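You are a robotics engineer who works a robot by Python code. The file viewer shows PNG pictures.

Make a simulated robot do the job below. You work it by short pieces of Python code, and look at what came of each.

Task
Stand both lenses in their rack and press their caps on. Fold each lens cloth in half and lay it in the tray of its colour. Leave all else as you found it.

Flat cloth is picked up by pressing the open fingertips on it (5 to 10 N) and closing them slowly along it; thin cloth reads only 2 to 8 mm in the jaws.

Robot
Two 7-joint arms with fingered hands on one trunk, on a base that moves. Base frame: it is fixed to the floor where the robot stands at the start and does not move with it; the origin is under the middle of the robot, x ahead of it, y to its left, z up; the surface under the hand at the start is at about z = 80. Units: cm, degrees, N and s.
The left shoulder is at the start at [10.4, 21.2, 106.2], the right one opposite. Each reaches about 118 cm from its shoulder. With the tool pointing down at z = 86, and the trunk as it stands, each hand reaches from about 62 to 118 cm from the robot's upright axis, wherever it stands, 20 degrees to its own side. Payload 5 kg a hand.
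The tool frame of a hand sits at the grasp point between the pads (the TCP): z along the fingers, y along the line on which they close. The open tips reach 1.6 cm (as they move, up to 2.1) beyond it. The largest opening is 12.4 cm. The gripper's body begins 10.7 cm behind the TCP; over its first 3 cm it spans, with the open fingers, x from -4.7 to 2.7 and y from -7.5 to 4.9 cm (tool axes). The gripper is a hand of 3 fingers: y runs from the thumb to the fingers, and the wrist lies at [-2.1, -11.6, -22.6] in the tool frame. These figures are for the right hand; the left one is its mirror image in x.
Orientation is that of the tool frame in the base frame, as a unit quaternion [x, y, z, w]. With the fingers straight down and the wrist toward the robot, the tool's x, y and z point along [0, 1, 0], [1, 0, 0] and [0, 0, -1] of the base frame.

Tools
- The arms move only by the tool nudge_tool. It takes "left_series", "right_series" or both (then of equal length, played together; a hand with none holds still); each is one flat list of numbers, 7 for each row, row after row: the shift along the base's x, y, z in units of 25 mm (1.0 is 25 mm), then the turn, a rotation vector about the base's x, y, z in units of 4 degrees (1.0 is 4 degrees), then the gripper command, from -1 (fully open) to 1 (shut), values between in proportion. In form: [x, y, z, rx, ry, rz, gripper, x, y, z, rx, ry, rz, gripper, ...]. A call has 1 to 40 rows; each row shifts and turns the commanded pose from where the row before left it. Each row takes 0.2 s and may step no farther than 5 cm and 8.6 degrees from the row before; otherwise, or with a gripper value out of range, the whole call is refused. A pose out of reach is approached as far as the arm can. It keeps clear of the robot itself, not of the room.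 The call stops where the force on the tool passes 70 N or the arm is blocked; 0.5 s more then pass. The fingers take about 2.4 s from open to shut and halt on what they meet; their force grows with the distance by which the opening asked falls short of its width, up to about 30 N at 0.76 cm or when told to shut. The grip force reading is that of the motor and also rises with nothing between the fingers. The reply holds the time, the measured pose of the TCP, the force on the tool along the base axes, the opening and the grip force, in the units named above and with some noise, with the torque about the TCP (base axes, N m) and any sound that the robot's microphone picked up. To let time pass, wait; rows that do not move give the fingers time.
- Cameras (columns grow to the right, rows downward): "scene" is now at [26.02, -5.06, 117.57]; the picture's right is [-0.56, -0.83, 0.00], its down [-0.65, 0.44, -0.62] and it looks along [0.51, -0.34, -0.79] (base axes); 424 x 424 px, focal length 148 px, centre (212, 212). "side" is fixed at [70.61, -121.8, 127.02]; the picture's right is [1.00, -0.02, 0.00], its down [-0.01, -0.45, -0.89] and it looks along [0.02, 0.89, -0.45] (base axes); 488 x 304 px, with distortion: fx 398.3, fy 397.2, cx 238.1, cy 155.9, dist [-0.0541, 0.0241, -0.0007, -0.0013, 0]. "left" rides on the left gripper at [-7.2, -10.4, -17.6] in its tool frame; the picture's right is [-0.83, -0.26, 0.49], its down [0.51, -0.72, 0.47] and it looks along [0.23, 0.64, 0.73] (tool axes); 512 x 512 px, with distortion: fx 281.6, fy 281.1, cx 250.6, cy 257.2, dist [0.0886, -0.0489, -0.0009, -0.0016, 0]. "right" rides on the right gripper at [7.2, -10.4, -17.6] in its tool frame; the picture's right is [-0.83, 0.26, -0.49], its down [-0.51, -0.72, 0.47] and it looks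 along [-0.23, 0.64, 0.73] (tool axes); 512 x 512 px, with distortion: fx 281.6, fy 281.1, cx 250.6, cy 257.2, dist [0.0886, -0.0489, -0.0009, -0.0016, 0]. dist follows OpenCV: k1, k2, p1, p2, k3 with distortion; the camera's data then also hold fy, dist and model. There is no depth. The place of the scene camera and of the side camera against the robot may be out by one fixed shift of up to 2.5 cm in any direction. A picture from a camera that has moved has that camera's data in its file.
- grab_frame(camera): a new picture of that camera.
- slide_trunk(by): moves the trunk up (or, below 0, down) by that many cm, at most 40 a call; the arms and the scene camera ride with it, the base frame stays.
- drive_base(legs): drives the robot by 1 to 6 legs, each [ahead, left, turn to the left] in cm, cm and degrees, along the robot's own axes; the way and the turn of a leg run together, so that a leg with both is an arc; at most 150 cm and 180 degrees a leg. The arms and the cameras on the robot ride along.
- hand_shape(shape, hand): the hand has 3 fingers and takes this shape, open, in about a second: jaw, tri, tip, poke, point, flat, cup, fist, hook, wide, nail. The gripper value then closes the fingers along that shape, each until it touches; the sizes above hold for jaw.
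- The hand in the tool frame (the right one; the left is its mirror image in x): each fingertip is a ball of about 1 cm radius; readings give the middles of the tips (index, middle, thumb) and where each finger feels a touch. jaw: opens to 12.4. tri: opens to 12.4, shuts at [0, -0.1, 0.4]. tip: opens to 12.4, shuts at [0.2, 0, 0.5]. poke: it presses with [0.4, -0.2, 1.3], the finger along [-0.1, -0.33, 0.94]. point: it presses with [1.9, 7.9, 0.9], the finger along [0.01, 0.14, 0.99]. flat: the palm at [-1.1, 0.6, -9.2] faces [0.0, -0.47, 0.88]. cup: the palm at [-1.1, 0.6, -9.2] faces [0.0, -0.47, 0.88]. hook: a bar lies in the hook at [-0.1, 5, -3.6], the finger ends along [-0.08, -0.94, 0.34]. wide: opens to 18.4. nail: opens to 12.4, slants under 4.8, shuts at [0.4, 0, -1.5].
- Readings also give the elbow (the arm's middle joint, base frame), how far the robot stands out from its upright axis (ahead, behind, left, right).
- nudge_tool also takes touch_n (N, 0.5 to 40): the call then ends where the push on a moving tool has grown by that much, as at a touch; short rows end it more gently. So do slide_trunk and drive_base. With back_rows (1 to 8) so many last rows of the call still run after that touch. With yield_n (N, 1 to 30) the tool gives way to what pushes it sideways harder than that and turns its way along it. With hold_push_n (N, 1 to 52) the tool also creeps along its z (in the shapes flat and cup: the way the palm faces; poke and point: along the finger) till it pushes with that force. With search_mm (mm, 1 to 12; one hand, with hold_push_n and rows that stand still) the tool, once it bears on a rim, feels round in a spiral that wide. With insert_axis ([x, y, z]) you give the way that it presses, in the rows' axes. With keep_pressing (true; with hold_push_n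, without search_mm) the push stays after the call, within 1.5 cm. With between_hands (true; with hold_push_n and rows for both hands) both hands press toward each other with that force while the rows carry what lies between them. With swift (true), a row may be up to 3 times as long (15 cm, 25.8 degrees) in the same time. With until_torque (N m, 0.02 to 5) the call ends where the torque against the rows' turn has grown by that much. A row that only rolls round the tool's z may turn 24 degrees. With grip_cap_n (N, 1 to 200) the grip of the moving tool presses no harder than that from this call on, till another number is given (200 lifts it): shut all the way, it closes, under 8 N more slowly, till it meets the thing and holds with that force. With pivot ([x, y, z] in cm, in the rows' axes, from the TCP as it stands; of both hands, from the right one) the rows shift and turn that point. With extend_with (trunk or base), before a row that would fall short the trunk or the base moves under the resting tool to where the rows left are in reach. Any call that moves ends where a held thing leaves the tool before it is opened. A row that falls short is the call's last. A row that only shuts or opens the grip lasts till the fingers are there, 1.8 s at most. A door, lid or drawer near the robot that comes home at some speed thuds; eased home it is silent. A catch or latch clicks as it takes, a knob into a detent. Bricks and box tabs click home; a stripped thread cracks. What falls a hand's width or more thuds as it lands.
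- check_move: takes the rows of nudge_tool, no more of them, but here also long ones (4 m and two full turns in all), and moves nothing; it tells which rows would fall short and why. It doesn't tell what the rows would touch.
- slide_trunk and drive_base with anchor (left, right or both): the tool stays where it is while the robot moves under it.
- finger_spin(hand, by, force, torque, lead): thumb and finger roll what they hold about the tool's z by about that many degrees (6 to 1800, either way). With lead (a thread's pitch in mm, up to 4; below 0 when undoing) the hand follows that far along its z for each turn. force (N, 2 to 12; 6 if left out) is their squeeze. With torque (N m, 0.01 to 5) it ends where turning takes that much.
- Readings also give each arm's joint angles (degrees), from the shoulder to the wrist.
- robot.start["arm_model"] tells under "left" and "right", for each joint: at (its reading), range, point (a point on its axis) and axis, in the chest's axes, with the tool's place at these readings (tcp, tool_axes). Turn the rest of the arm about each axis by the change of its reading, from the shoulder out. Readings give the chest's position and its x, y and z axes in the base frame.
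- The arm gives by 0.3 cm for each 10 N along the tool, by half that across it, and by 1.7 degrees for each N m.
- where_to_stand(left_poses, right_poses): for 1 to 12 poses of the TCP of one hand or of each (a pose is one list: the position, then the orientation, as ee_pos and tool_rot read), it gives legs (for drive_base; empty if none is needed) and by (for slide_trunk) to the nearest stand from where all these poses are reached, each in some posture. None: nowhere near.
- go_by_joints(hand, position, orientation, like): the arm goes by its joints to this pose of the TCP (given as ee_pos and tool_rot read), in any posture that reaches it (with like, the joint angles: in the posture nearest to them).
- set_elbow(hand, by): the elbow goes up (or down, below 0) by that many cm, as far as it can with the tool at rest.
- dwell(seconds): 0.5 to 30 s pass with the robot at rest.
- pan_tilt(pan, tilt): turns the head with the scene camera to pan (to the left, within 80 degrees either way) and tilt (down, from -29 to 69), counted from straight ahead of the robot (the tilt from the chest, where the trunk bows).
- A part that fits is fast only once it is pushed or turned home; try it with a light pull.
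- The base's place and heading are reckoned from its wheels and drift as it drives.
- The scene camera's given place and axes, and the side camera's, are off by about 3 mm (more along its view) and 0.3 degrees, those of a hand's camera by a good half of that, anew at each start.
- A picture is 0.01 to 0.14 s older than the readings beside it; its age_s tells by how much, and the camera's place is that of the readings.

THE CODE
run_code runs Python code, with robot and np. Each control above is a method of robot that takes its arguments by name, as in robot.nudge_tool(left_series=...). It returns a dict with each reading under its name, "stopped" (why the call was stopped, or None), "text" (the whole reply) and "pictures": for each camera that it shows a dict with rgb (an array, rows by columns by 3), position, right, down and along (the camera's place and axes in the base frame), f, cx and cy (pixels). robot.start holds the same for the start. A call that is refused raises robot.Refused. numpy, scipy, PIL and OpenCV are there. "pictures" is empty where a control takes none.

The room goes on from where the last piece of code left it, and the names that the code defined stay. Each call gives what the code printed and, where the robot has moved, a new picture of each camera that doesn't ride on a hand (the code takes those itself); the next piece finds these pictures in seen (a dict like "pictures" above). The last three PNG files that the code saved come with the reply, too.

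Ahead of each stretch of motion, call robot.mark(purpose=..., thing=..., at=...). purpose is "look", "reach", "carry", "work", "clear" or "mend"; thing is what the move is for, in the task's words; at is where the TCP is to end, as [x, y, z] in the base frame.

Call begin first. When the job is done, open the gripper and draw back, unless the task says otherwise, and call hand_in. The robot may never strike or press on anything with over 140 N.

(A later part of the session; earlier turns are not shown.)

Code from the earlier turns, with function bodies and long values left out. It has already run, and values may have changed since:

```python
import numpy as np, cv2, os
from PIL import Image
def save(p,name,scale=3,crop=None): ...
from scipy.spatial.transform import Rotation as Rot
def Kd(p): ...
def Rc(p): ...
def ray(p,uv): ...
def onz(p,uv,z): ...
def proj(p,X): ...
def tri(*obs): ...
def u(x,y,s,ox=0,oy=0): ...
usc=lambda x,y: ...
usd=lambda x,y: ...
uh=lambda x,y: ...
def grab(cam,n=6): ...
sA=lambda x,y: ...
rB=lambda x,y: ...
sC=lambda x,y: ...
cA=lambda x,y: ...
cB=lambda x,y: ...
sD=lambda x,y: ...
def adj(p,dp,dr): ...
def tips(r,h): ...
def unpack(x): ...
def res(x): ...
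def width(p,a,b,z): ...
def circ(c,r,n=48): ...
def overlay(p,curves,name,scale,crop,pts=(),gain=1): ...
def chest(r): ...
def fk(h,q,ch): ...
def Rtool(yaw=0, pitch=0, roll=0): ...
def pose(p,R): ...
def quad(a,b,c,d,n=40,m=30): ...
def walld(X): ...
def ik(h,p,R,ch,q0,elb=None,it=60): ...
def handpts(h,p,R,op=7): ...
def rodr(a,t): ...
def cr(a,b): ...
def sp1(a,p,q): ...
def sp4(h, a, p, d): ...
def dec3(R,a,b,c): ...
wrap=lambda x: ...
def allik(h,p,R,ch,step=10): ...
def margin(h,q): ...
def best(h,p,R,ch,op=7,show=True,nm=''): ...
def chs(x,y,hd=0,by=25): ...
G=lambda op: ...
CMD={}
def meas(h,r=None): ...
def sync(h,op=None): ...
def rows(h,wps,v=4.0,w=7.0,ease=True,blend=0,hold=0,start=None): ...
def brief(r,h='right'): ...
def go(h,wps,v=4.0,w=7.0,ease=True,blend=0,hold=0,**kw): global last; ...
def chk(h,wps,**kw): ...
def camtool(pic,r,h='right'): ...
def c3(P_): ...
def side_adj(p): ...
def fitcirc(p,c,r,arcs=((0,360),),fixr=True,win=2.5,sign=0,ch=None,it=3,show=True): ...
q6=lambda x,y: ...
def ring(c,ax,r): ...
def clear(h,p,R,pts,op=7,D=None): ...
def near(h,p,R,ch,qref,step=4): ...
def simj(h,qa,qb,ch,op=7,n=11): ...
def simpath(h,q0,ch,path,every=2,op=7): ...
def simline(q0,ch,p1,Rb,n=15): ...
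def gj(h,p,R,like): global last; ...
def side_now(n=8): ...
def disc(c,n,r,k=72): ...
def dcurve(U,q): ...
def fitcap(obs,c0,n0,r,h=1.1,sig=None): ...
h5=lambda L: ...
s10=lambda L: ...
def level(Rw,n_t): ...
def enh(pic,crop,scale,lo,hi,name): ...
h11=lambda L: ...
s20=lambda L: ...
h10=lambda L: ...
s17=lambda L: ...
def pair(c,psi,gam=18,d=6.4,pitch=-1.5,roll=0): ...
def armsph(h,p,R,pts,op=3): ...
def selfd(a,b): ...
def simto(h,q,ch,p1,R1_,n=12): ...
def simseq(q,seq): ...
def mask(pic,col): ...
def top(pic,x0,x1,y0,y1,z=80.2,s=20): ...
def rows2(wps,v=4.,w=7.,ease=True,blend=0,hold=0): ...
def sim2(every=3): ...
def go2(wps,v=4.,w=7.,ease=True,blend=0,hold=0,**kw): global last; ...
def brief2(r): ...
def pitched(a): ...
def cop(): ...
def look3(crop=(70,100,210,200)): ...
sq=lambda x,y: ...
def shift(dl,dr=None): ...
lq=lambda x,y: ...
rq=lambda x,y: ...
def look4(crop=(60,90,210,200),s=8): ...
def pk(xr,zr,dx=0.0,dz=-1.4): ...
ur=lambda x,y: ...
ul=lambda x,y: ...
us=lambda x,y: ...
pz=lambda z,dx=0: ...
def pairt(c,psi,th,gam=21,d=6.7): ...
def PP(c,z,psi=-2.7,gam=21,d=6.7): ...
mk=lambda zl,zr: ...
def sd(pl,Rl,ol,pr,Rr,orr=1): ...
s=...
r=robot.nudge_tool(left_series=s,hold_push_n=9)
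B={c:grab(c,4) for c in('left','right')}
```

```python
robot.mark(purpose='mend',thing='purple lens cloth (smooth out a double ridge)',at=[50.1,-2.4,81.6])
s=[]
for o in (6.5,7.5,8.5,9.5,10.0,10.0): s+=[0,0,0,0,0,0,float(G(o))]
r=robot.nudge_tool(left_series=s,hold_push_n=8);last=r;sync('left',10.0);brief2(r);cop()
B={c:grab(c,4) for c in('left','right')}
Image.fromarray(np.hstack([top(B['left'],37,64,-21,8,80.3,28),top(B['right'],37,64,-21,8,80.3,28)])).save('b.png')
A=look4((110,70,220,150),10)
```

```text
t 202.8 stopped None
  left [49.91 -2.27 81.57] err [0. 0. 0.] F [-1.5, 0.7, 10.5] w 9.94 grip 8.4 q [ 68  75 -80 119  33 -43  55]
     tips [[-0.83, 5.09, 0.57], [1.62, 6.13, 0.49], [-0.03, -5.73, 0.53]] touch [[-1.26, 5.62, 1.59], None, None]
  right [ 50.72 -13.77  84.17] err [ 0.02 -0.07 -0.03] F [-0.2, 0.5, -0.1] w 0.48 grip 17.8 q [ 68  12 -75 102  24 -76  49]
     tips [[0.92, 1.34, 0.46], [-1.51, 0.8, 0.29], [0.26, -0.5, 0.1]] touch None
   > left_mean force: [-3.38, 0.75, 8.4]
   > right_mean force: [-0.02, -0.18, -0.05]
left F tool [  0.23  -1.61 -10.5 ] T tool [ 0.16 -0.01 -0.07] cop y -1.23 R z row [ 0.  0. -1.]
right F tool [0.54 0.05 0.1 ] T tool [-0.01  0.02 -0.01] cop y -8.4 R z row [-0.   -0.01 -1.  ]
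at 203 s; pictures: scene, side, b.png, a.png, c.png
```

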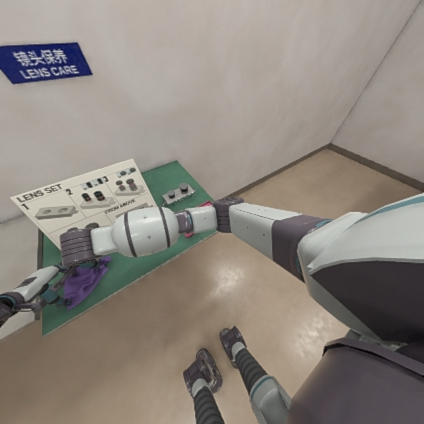

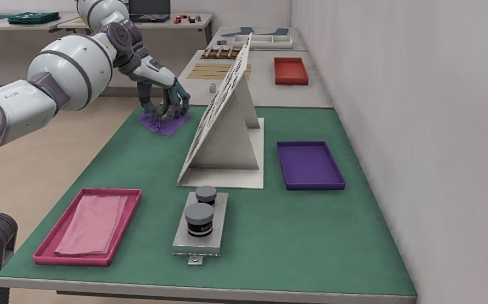

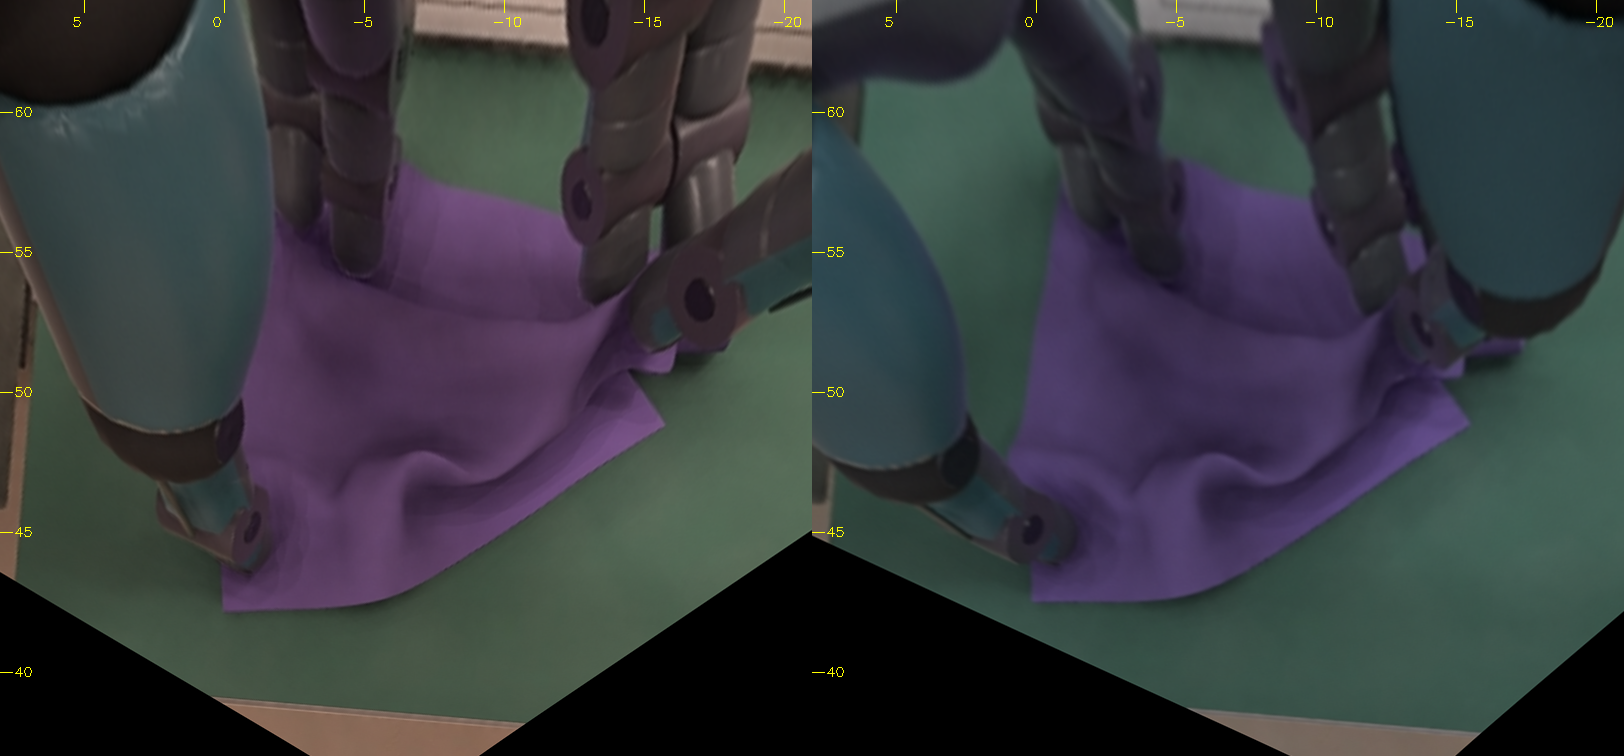

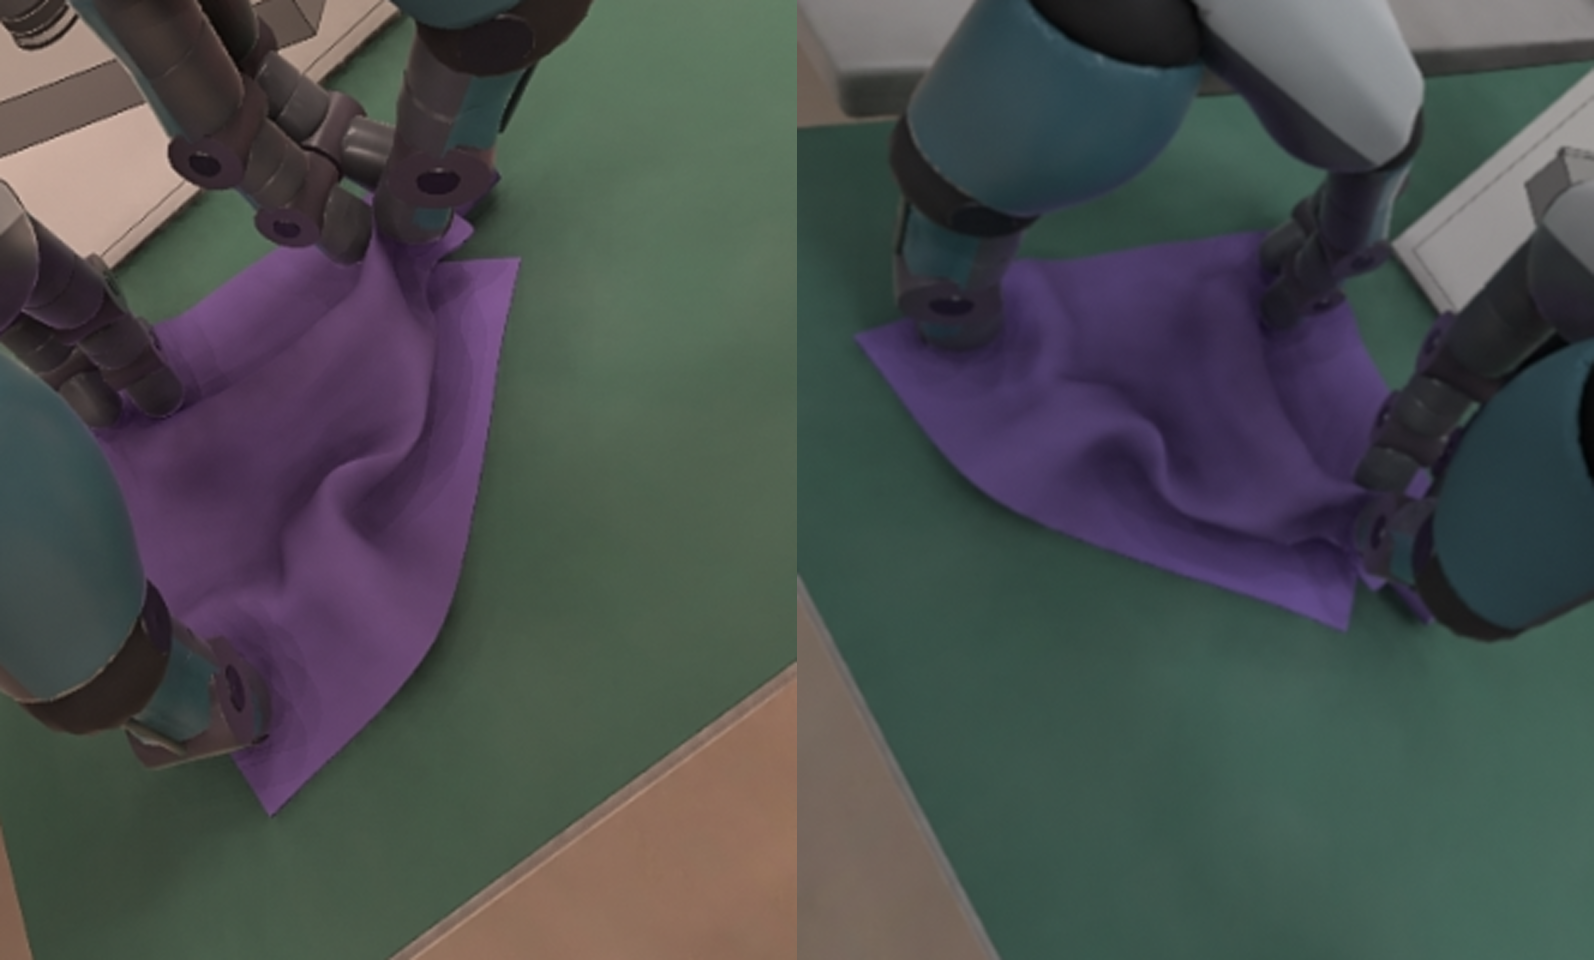

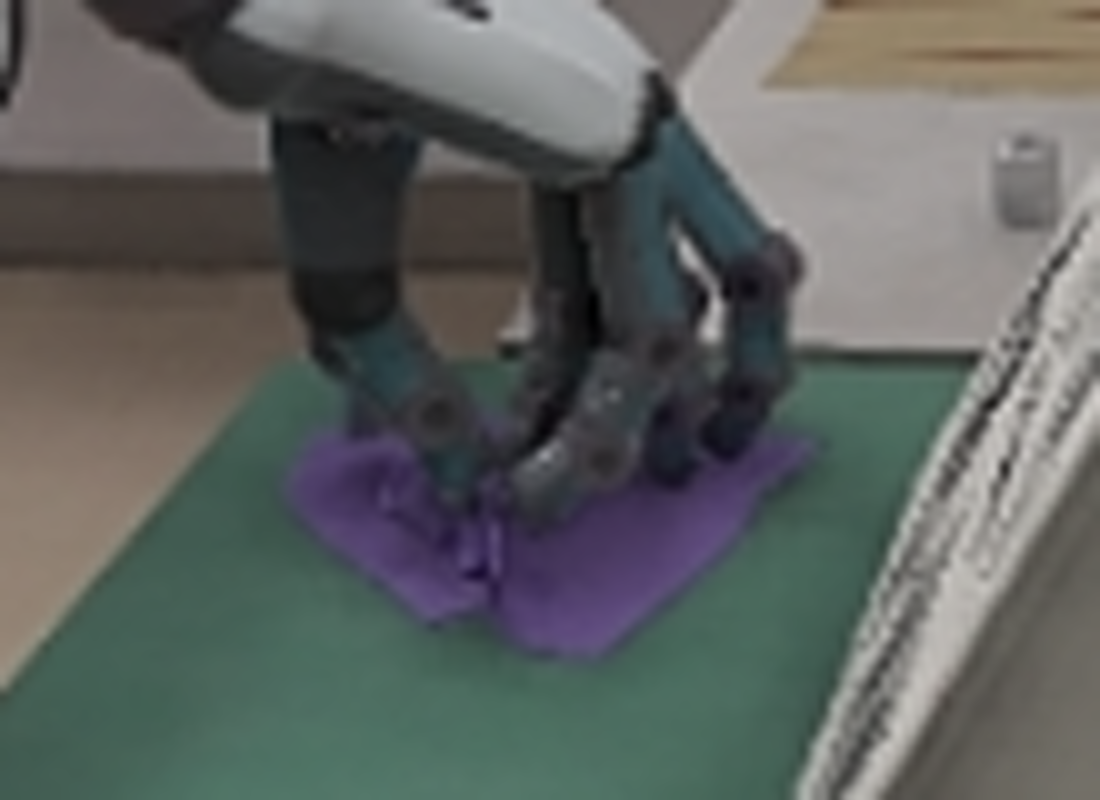

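```python
robot.mark(purpose='mend',thing='purple lens cloth (left hand pinches the middle line, narrower)',at=[50.7,-2.0,81.5])
RL=Rtool(-17,0.0)
r=go('left',[([49.95,-2.27,82.9],RL,10.0),([50.7,-2.0,82.9],RL,5.4),([50.7,-2.0,82.3],RL,5.4)],v=[.7,1,.6],ease=False)
r=go('left',[([50.7,-2.0,81.8],None,None)],v=.25,ease=False,hold=3,hold_push_n=8)
brief2(r);cop()
B={c:grab(c,4) for c in('left','right')}
Image.fromarray(np.hstack([top(B['left'],37,64,-21,8,80.3,28),top(B['right'],37,64,-21,8,80.3,28)])).save('b.png')
A=look4((110,70,220,150),10)
```

```text
t 205.0 stopped None | pos [50.64 -2.04 81.95] err [-0.06 -0.04 -0.35] roterr [ 0.07 -0.09 -0.25] F [-0.7, 0.2, 0.1] w 5.75 grip 10.6
   q [68.3, 74.7, -79.2, 118.4, 34.7, -42.5, 53.3] elbow [12.63, 33.69, 120.85] tips [[-0.8, 3.74, 0.46], [1.61, 3.85, 0.43], [0.0, -3.97, 0.38]] chest [-7.78, -30.97, 131.81]
   > left joints allow a turn about the tool's z of: [210.0, -50.0]
t 206.5 stopped None | pos [50.8  -2.06 81.6 ] err [ 0.1  -0.06 -0.2 ] roterr [ 0.16 -0.02  0.01] F [1.1, -0.4, 8.9] w 3.35 grip 1.2
   q [67.9, 74.3, -79.1, 117.9, 34.7, -42.5, 53.2] elbow [12.86, 33.63, 120.91] tips [[-0.79, 2.34, 0.53], [1.61, 2.69, 0.44], [-0.06, -2.4, 0.24]] chest [-7.83, -31.02, 131.81]
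   > left_mean force: [0.93, -0.57, 11.74]
   > right_mean force: [-0.01, 0.22, 0.16]
   > left joints allow a turn about the tool's z of: [210.0, -50.0]
t 206.5 stopped None
  left [50.8  -2.06 81.6 ] err [0. 0. 0.] F [1.1, -0.4, 8.9] w 3.35 grip 1.2 q [ 68  74 -79 118  35 -42  53]
     tips [[-0.79, 2.34, 0.53], [1.61, 2.69, 0.44], [-0.06, -2.4, 0.24]] touch None
  right [ 50.69 -13.69  84.2 ] err [-0.01  0.01  0.  ] F [-0.5, 0.3, 0.5] w 0.48 grip 17.9 q [ 68  12 -75 102  24 -76  49]
     tips [[0.92, 1.34, 0.46], [-1.51, 0.8, 0.29], [0.26, -0.5, 0.1]] touch None
   > left_mean force: [0.93, -0.57, 11.74]
   > right_mean force: [-0.01, 0.22, 0.16]
left F tool [-0.04  1.17 -8.9 ] T tool [ 0.2  -0.01 -0.03] cop y -2.42 R z row [ 0. -0. -1.]
right F tool [ 0.49 -0.31 -0.5 ] T tool [-0.01  0.   -0.01] cop y 3.7 R z row [-0. -0. -1.]
at 207 s; pictures: scene, side, b.png, a.png, c.png
```

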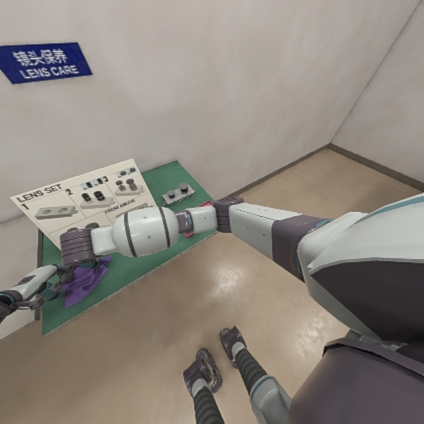

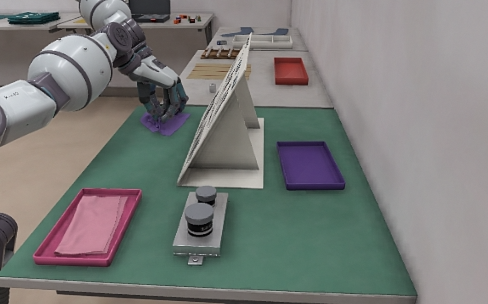

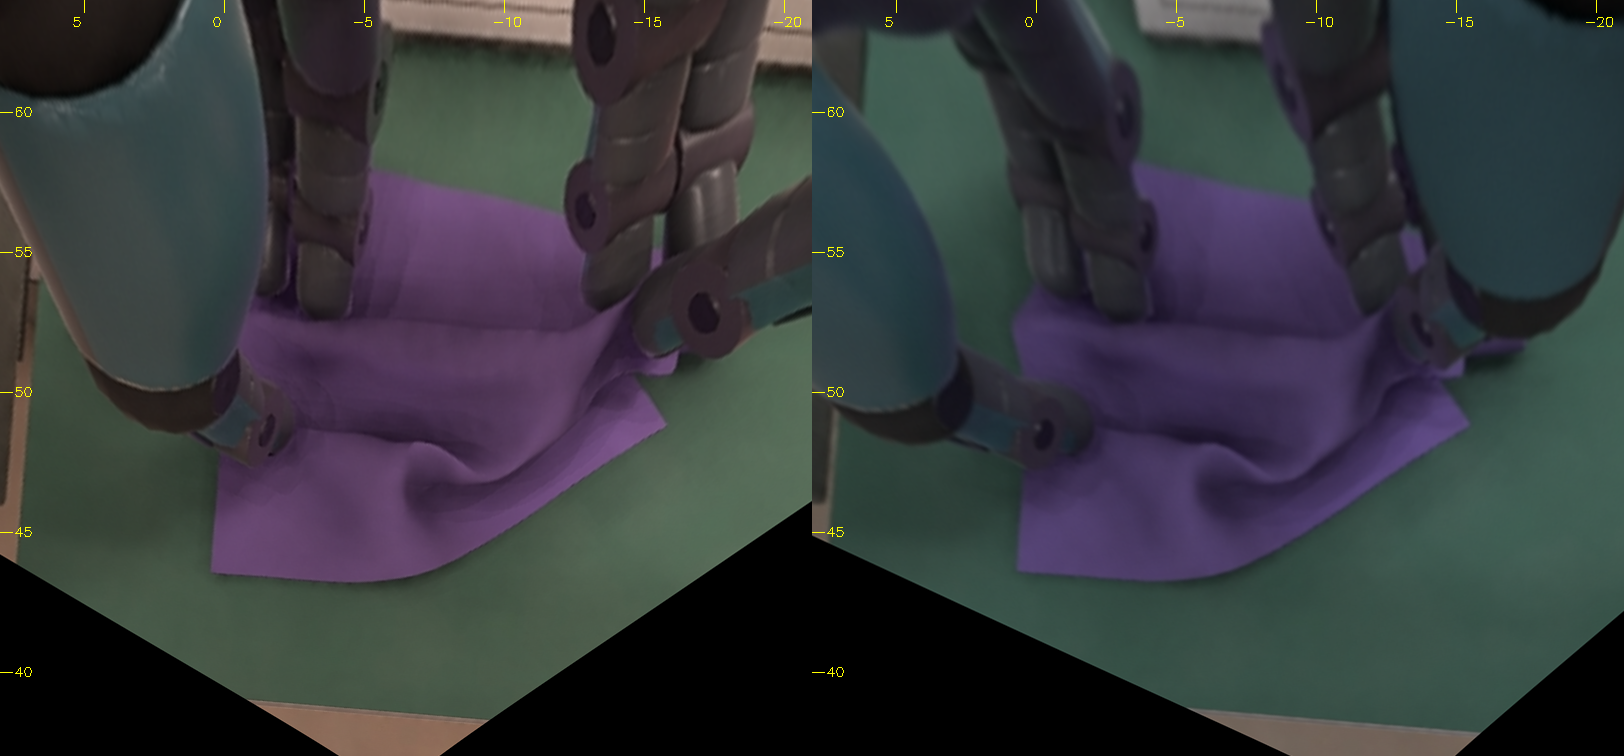

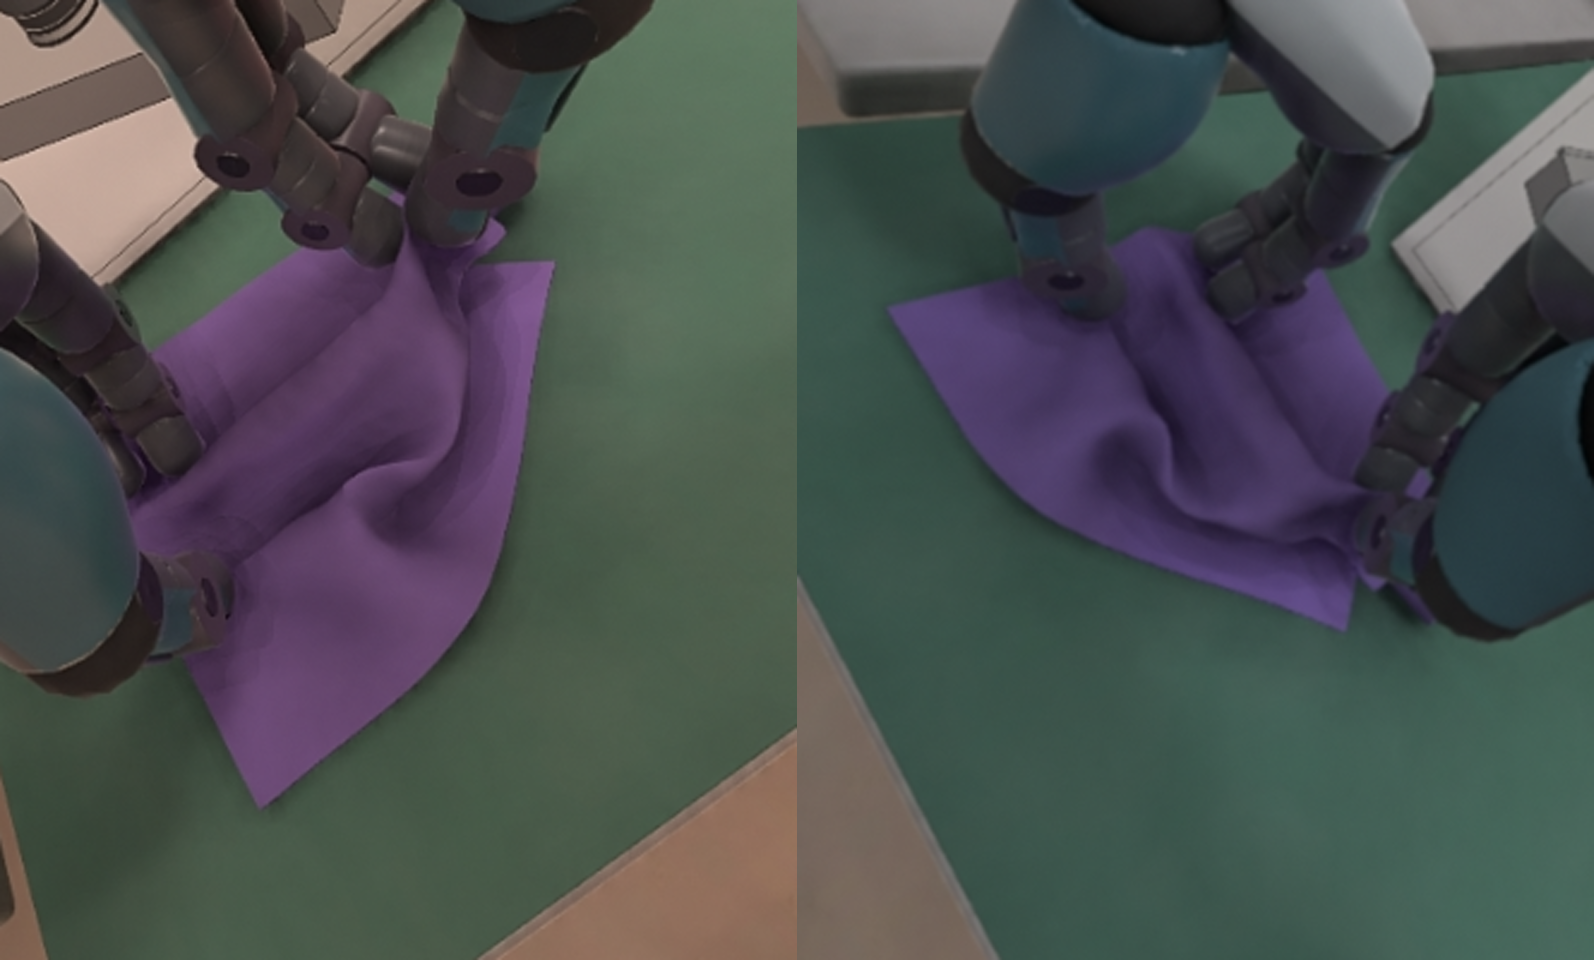

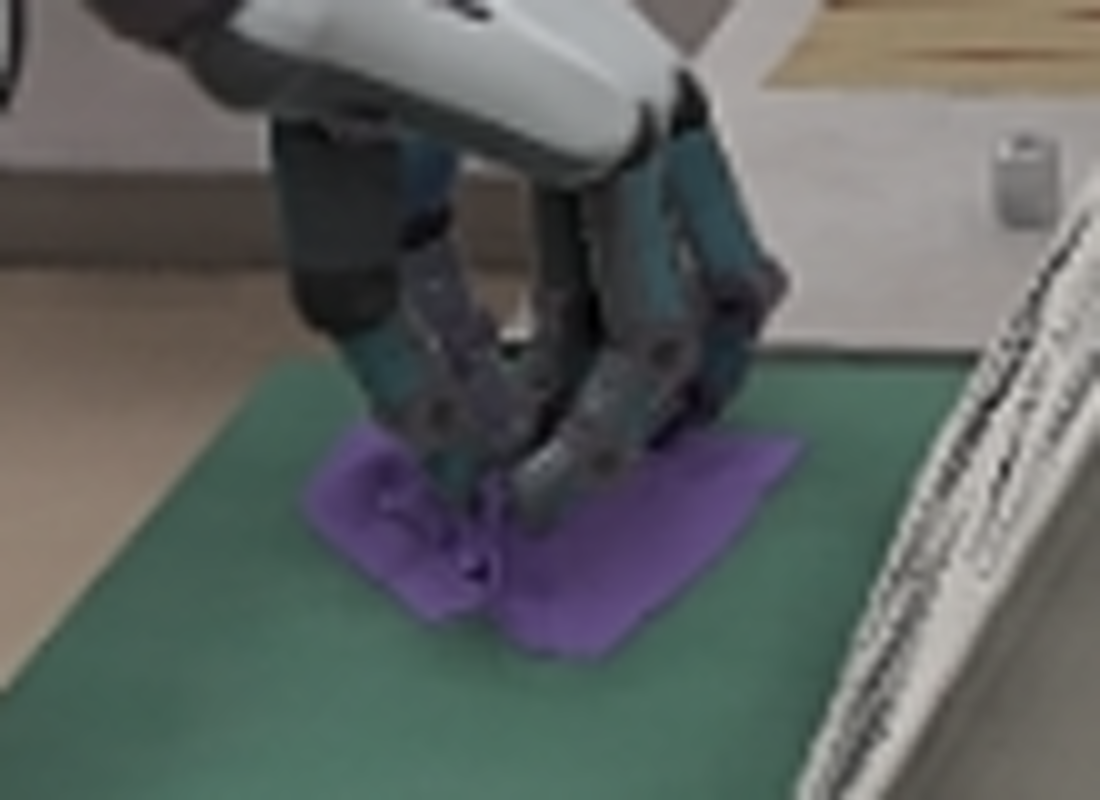

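```python
sync('left',5.4)
s,c=rows('left',[(None,CMD['left'][1]@Rot.from_euler('x',.8,degrees=True).as_matrix(),5.4)],w=1,ease=False,hold=1)
s+=[0,0,0,0,0,0,1.]*5
r=robot.nudge_tool(left_series=s,hold_push_n=8,grip_cap_n=18);last=r;sync('left',0);brief2(r);cop()
B={c:grab(c,4) for c in('left','right')}
Image.fromarray(np.hstack([top(B['left'],37,64,-21,8,80.3,28),top(B['right'],37,64,-21,8,80.3,28)])).save('b.png')
A=look4((110,70,220,150),10)
```

```text
t 208.7 stopped None
  left [50.68 -1.95 81.53] err [0. 0. 0.] F [0.3, 1.6, 12.0] w 0.89 grip 17.6 q [ 68  74 -79 118  35 -42  53]
     tips [[-0.92, 1.01, 0.43], [1.55, 0.87, 0.17], [-0.15, -0.92, 0.16]] touch [[-1.46, 1.02, 1.47], None, None]
  right [ 50.72 -13.82  84.06] err [ 0.02 -0.12 -0.14] F [-0.1, -0.6, -0.8] w 0.48 grip 18.1 q [ 68  12 -75 102  24 -76  49]
     tips [[0.92, 1.34, 0.46], [-1.51, 0.8, 0.29], [0.26, -0.5, 0.1]] touch None
   > left_mean force: [0.87, 0.31, 7.32]
   > right_mean force: [0.1, 0.13, -0.02]
left F tool [  1.59  -0.23 -12.  ] T tool [-0.12 -0.06 -0.06] cop y 1.05 R z row [-0. -0. -1.]
right F tool [-0.49 -0.36  0.8 ] T tool [-0.   -0.01  0.  ] cop y -1.26 R z row [-0. -0. -1.]
at 209 s; pictures: scene, side, b.png, a.png, c.png
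```

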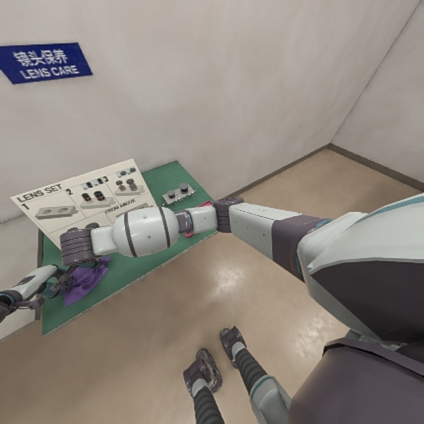

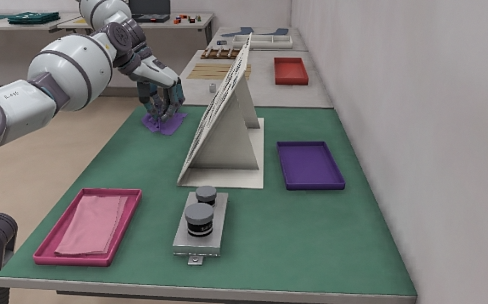

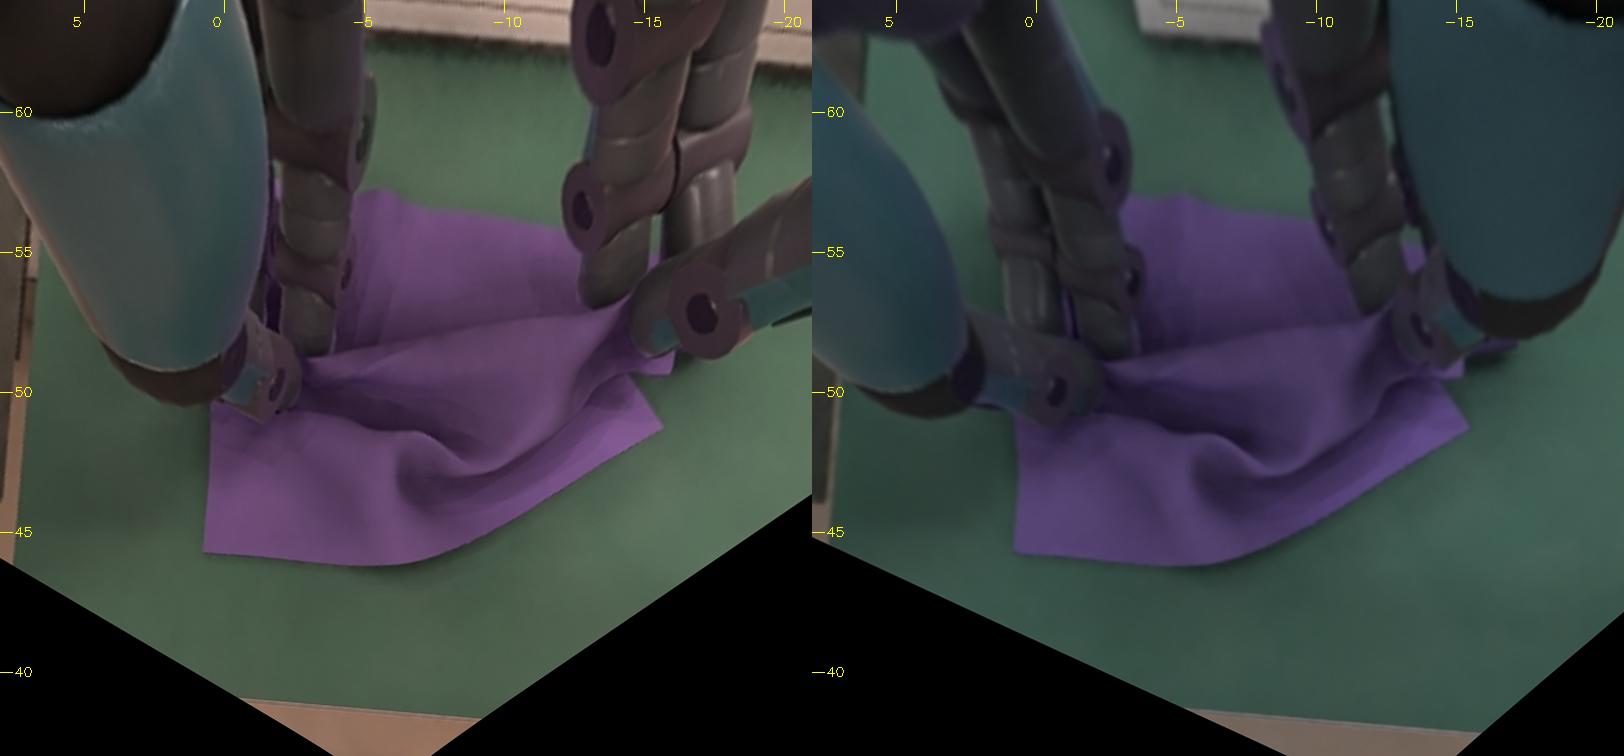

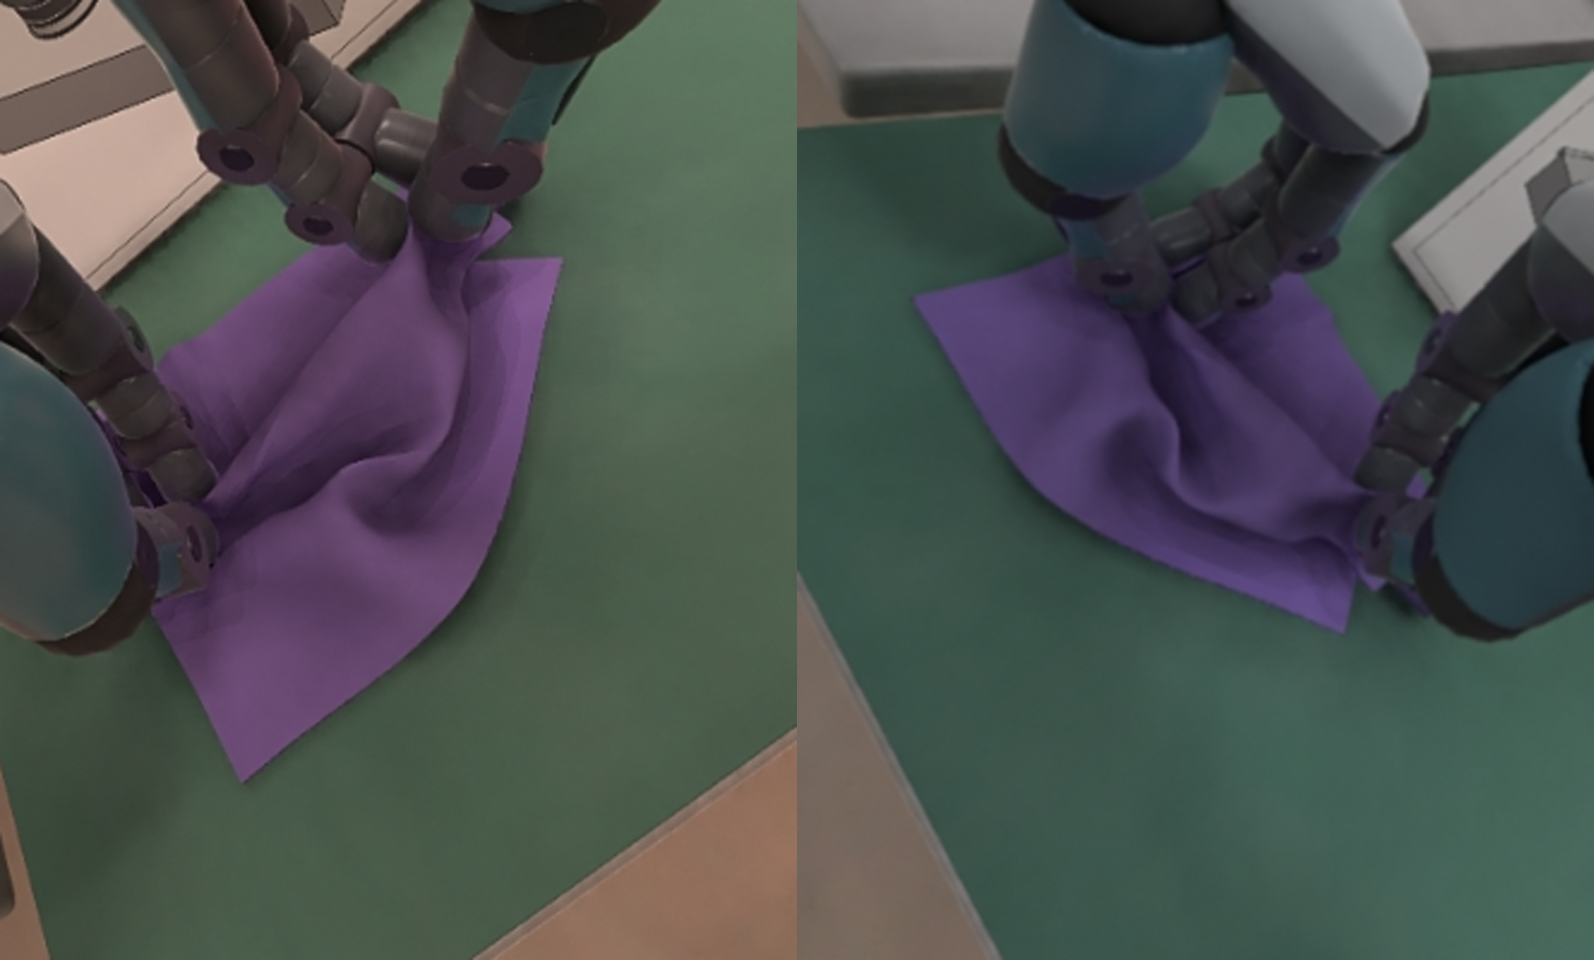

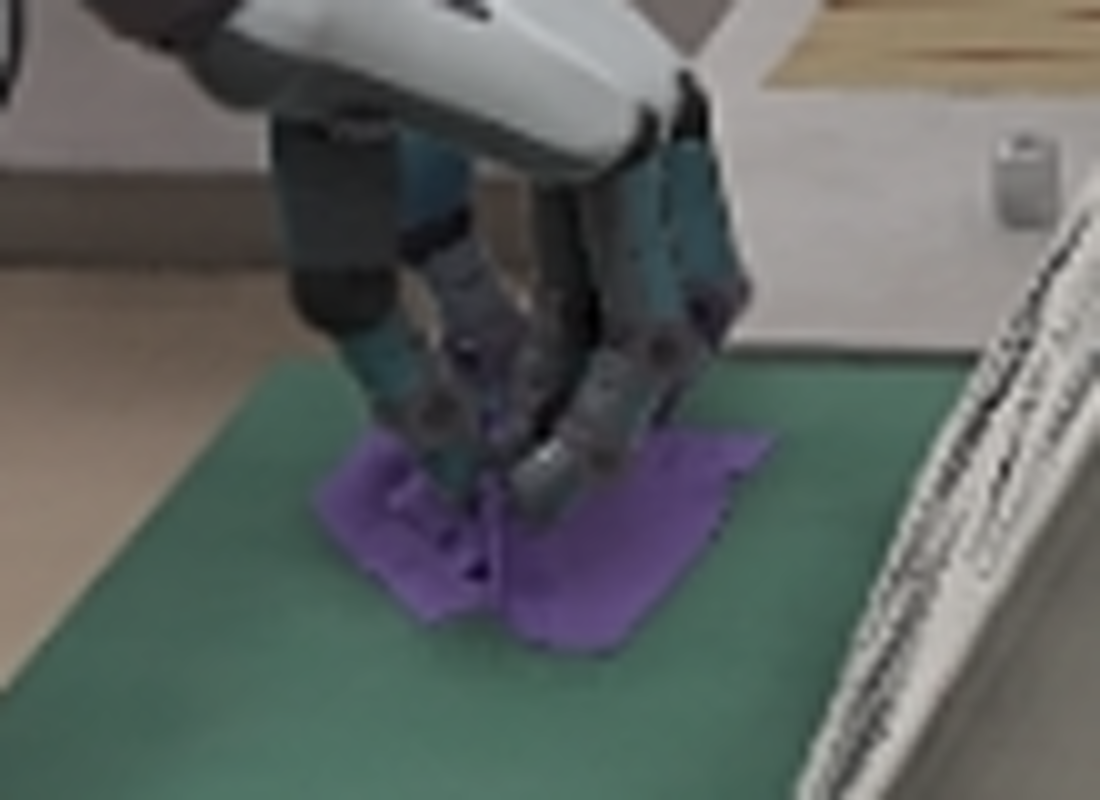

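```python
robot.mark(purpose='work',thing='purple lens cloth (lift by its middle line to fold it)',at=[51.5,-8,92.5])
def PL2(x,z,sep=12.4,yc=-8.0,psi=-1,dzl=0,dxl=0):
    P=pair([x,yc,z],psi,21,sep/2,.3);P['left']=(P['left'][0]+[dxl,0,dzl],P['left'][1]);return P
r=go2([({'left':(np.array([50.68,-1.9,83.5]),None),'right':(np.array([50.7,-13.8,84.6]),None)},0),(PL2(50.7,87),0),(PL2(51.2,92.3),0)],v=[.8,1.2,1.4],w=2.5,blend=.5)
A=look4((110,60,220,150),10)
```

```text
t 211.6 stopped None
  left [51.26 -1.74 91.8 ] err [-0.05  0.06 -0.5 ] F [0.4, -1.1, 0.3] w 0.58 grip 18.2 q [ 75  79 -75 122  52 -47  38]
     tips [[-0.79, 0.97, 0.43], [1.56, 0.73, 0.22], [0.01, -0.72, 0.17]] touch None
  right [ 50.99 -14.26  92.29] err [-0.1  -0.06 -0.01] F [0.0, 0.7, 0.2] w 0.48 grip 18.1 q [ 72  11 -71 106  25 -87  54]
     tips [[0.92, 1.34, 0.46], [-1.51, 0.8, 0.29], [0.26, -0.5, 0.1]] touch None
at 212 s; pictures: scene, side, a.png, c.png
```

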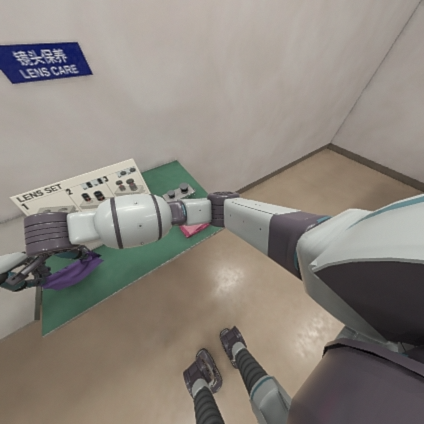

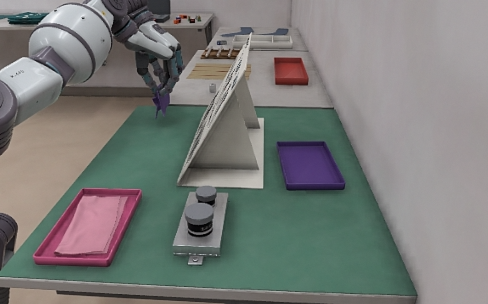

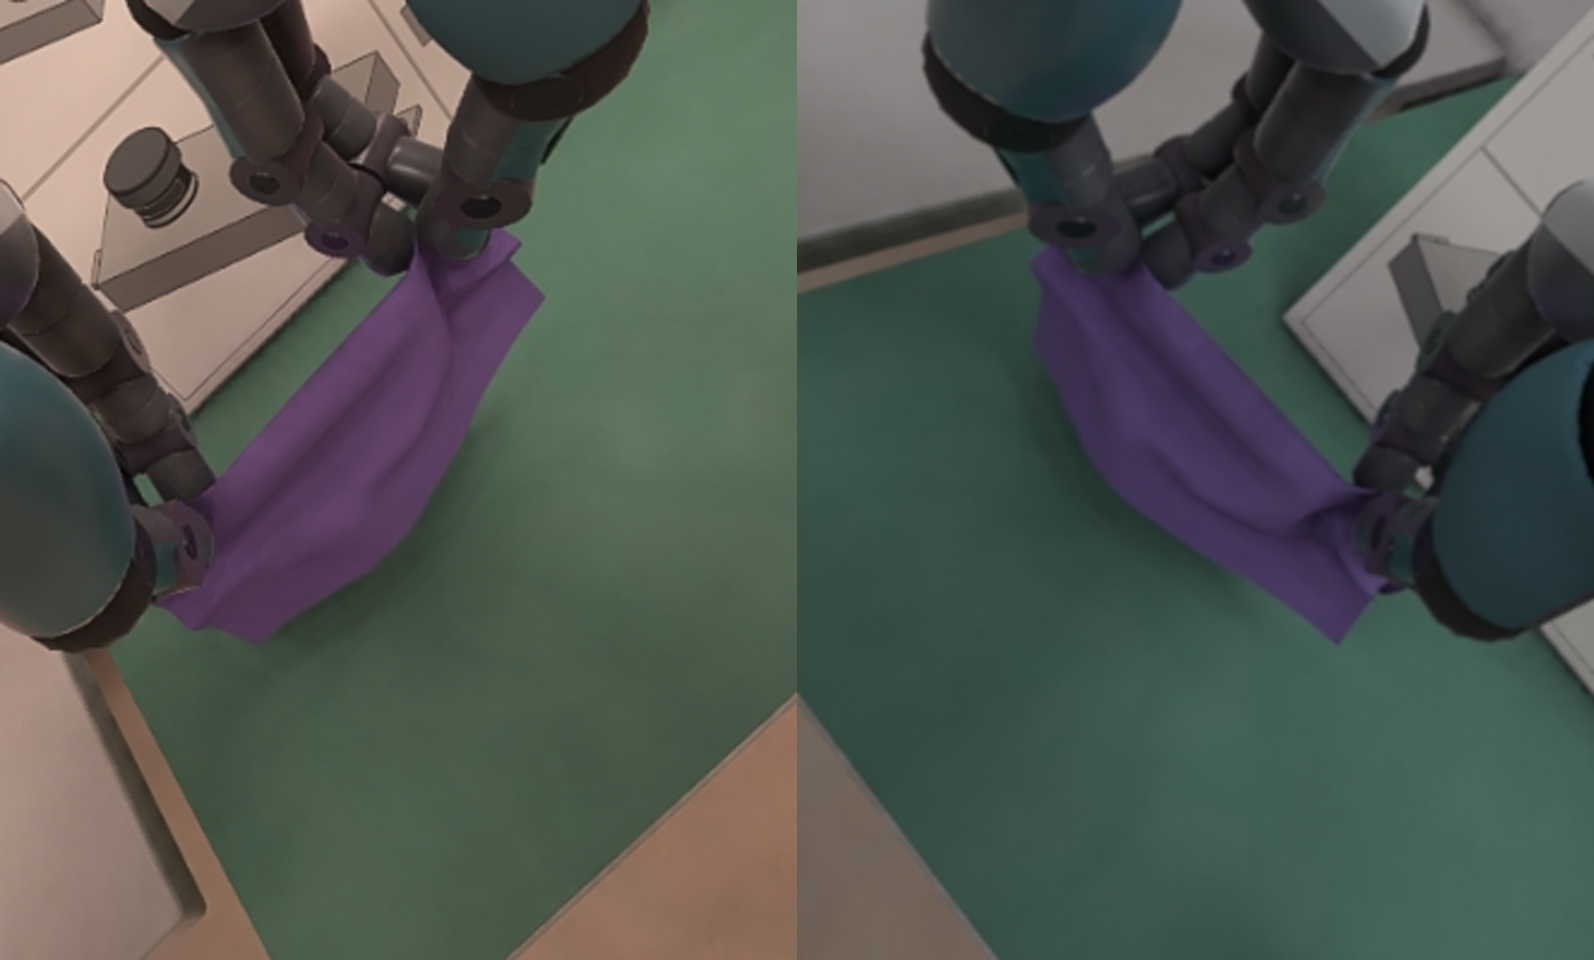

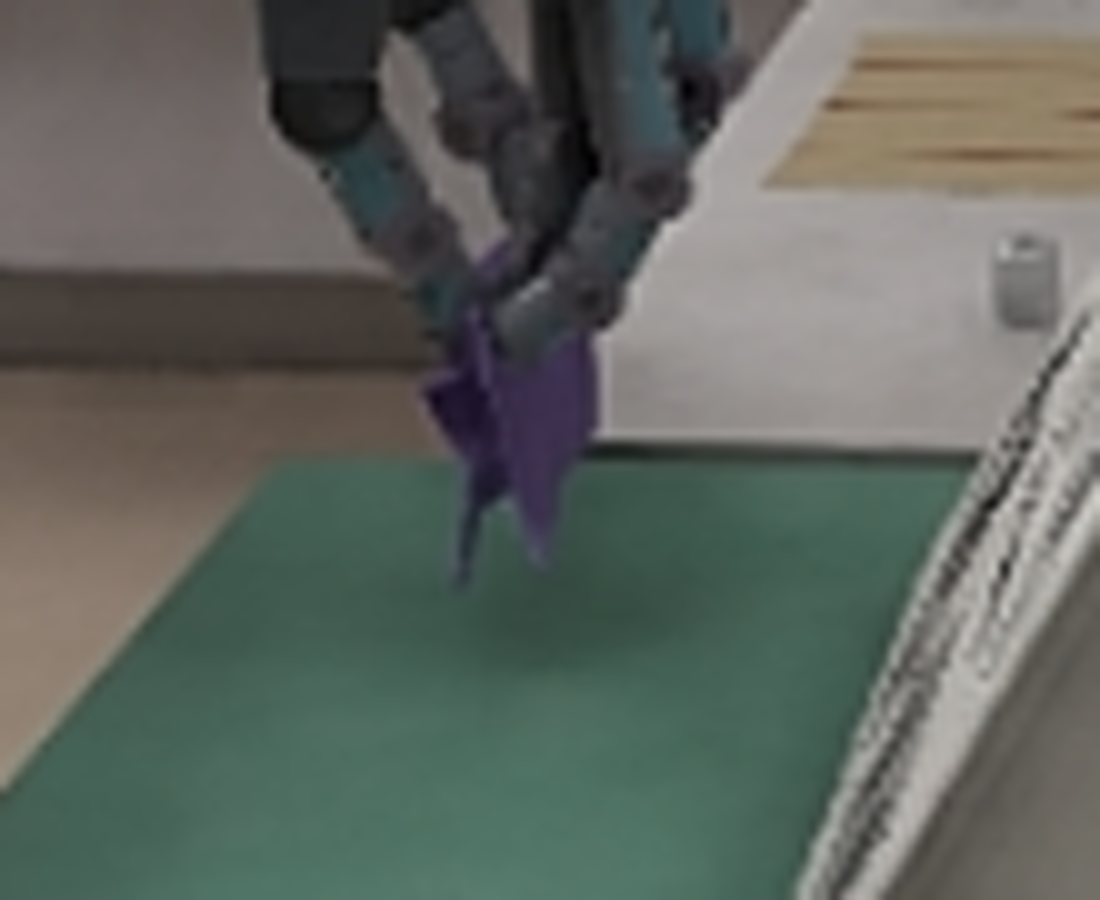

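```python
uL=lambda x,y:u(x,y,2.4,180,100); uR=lambda x,y:u(x-797,y,2.4,0,100); uS=lambda x,y:u(x,y,10,110,60)
print('near R',tri((A['left'],uL(545,297)),(A['right'],uR(1338,643)),(A['side'],uS(460,590))))
print('near L',tri((A['left'],uL(260,642)),(A['right'],uR(1037,348))))
print('near mid',tri((A['left'],uL(385,560)),(A['right'],uR(1112,487))))
print('pleat R',tri((A['left'],uL(521,245)),(A['side'],uS(422,390))))
for y in(-15.5,-16.3,-17):
    o,v=ray(A['side'],uS(540,568));print('far R',o+v*(y-o[1])/v[1])
S=grab('scene',6);save(S,'b.png',12,(25,235,125,310))
save(side_now(10),'c.png',16,(135,75,195,135))
```

```text
near R (array([ 50.09, -16.85,  84.79]), array([0.03, 0.01, 0.04]))
near L (array([50.96,  0.47, 81.25]), array([0.1, 0.1]))
near mid (array([50.41, -5.66, 78.04]), array([0.03, 0.03]))
pleat R (array([ 49.33, -15.42,  90.24]), array([0.01, 0.01]))
far R [ 52.19 -15.5   84.94]
far R [ 52.33 -16.3   85.24]
far R [ 52.46 -17.    85.51]
at 212 s; pictures: b.png, c.png
```

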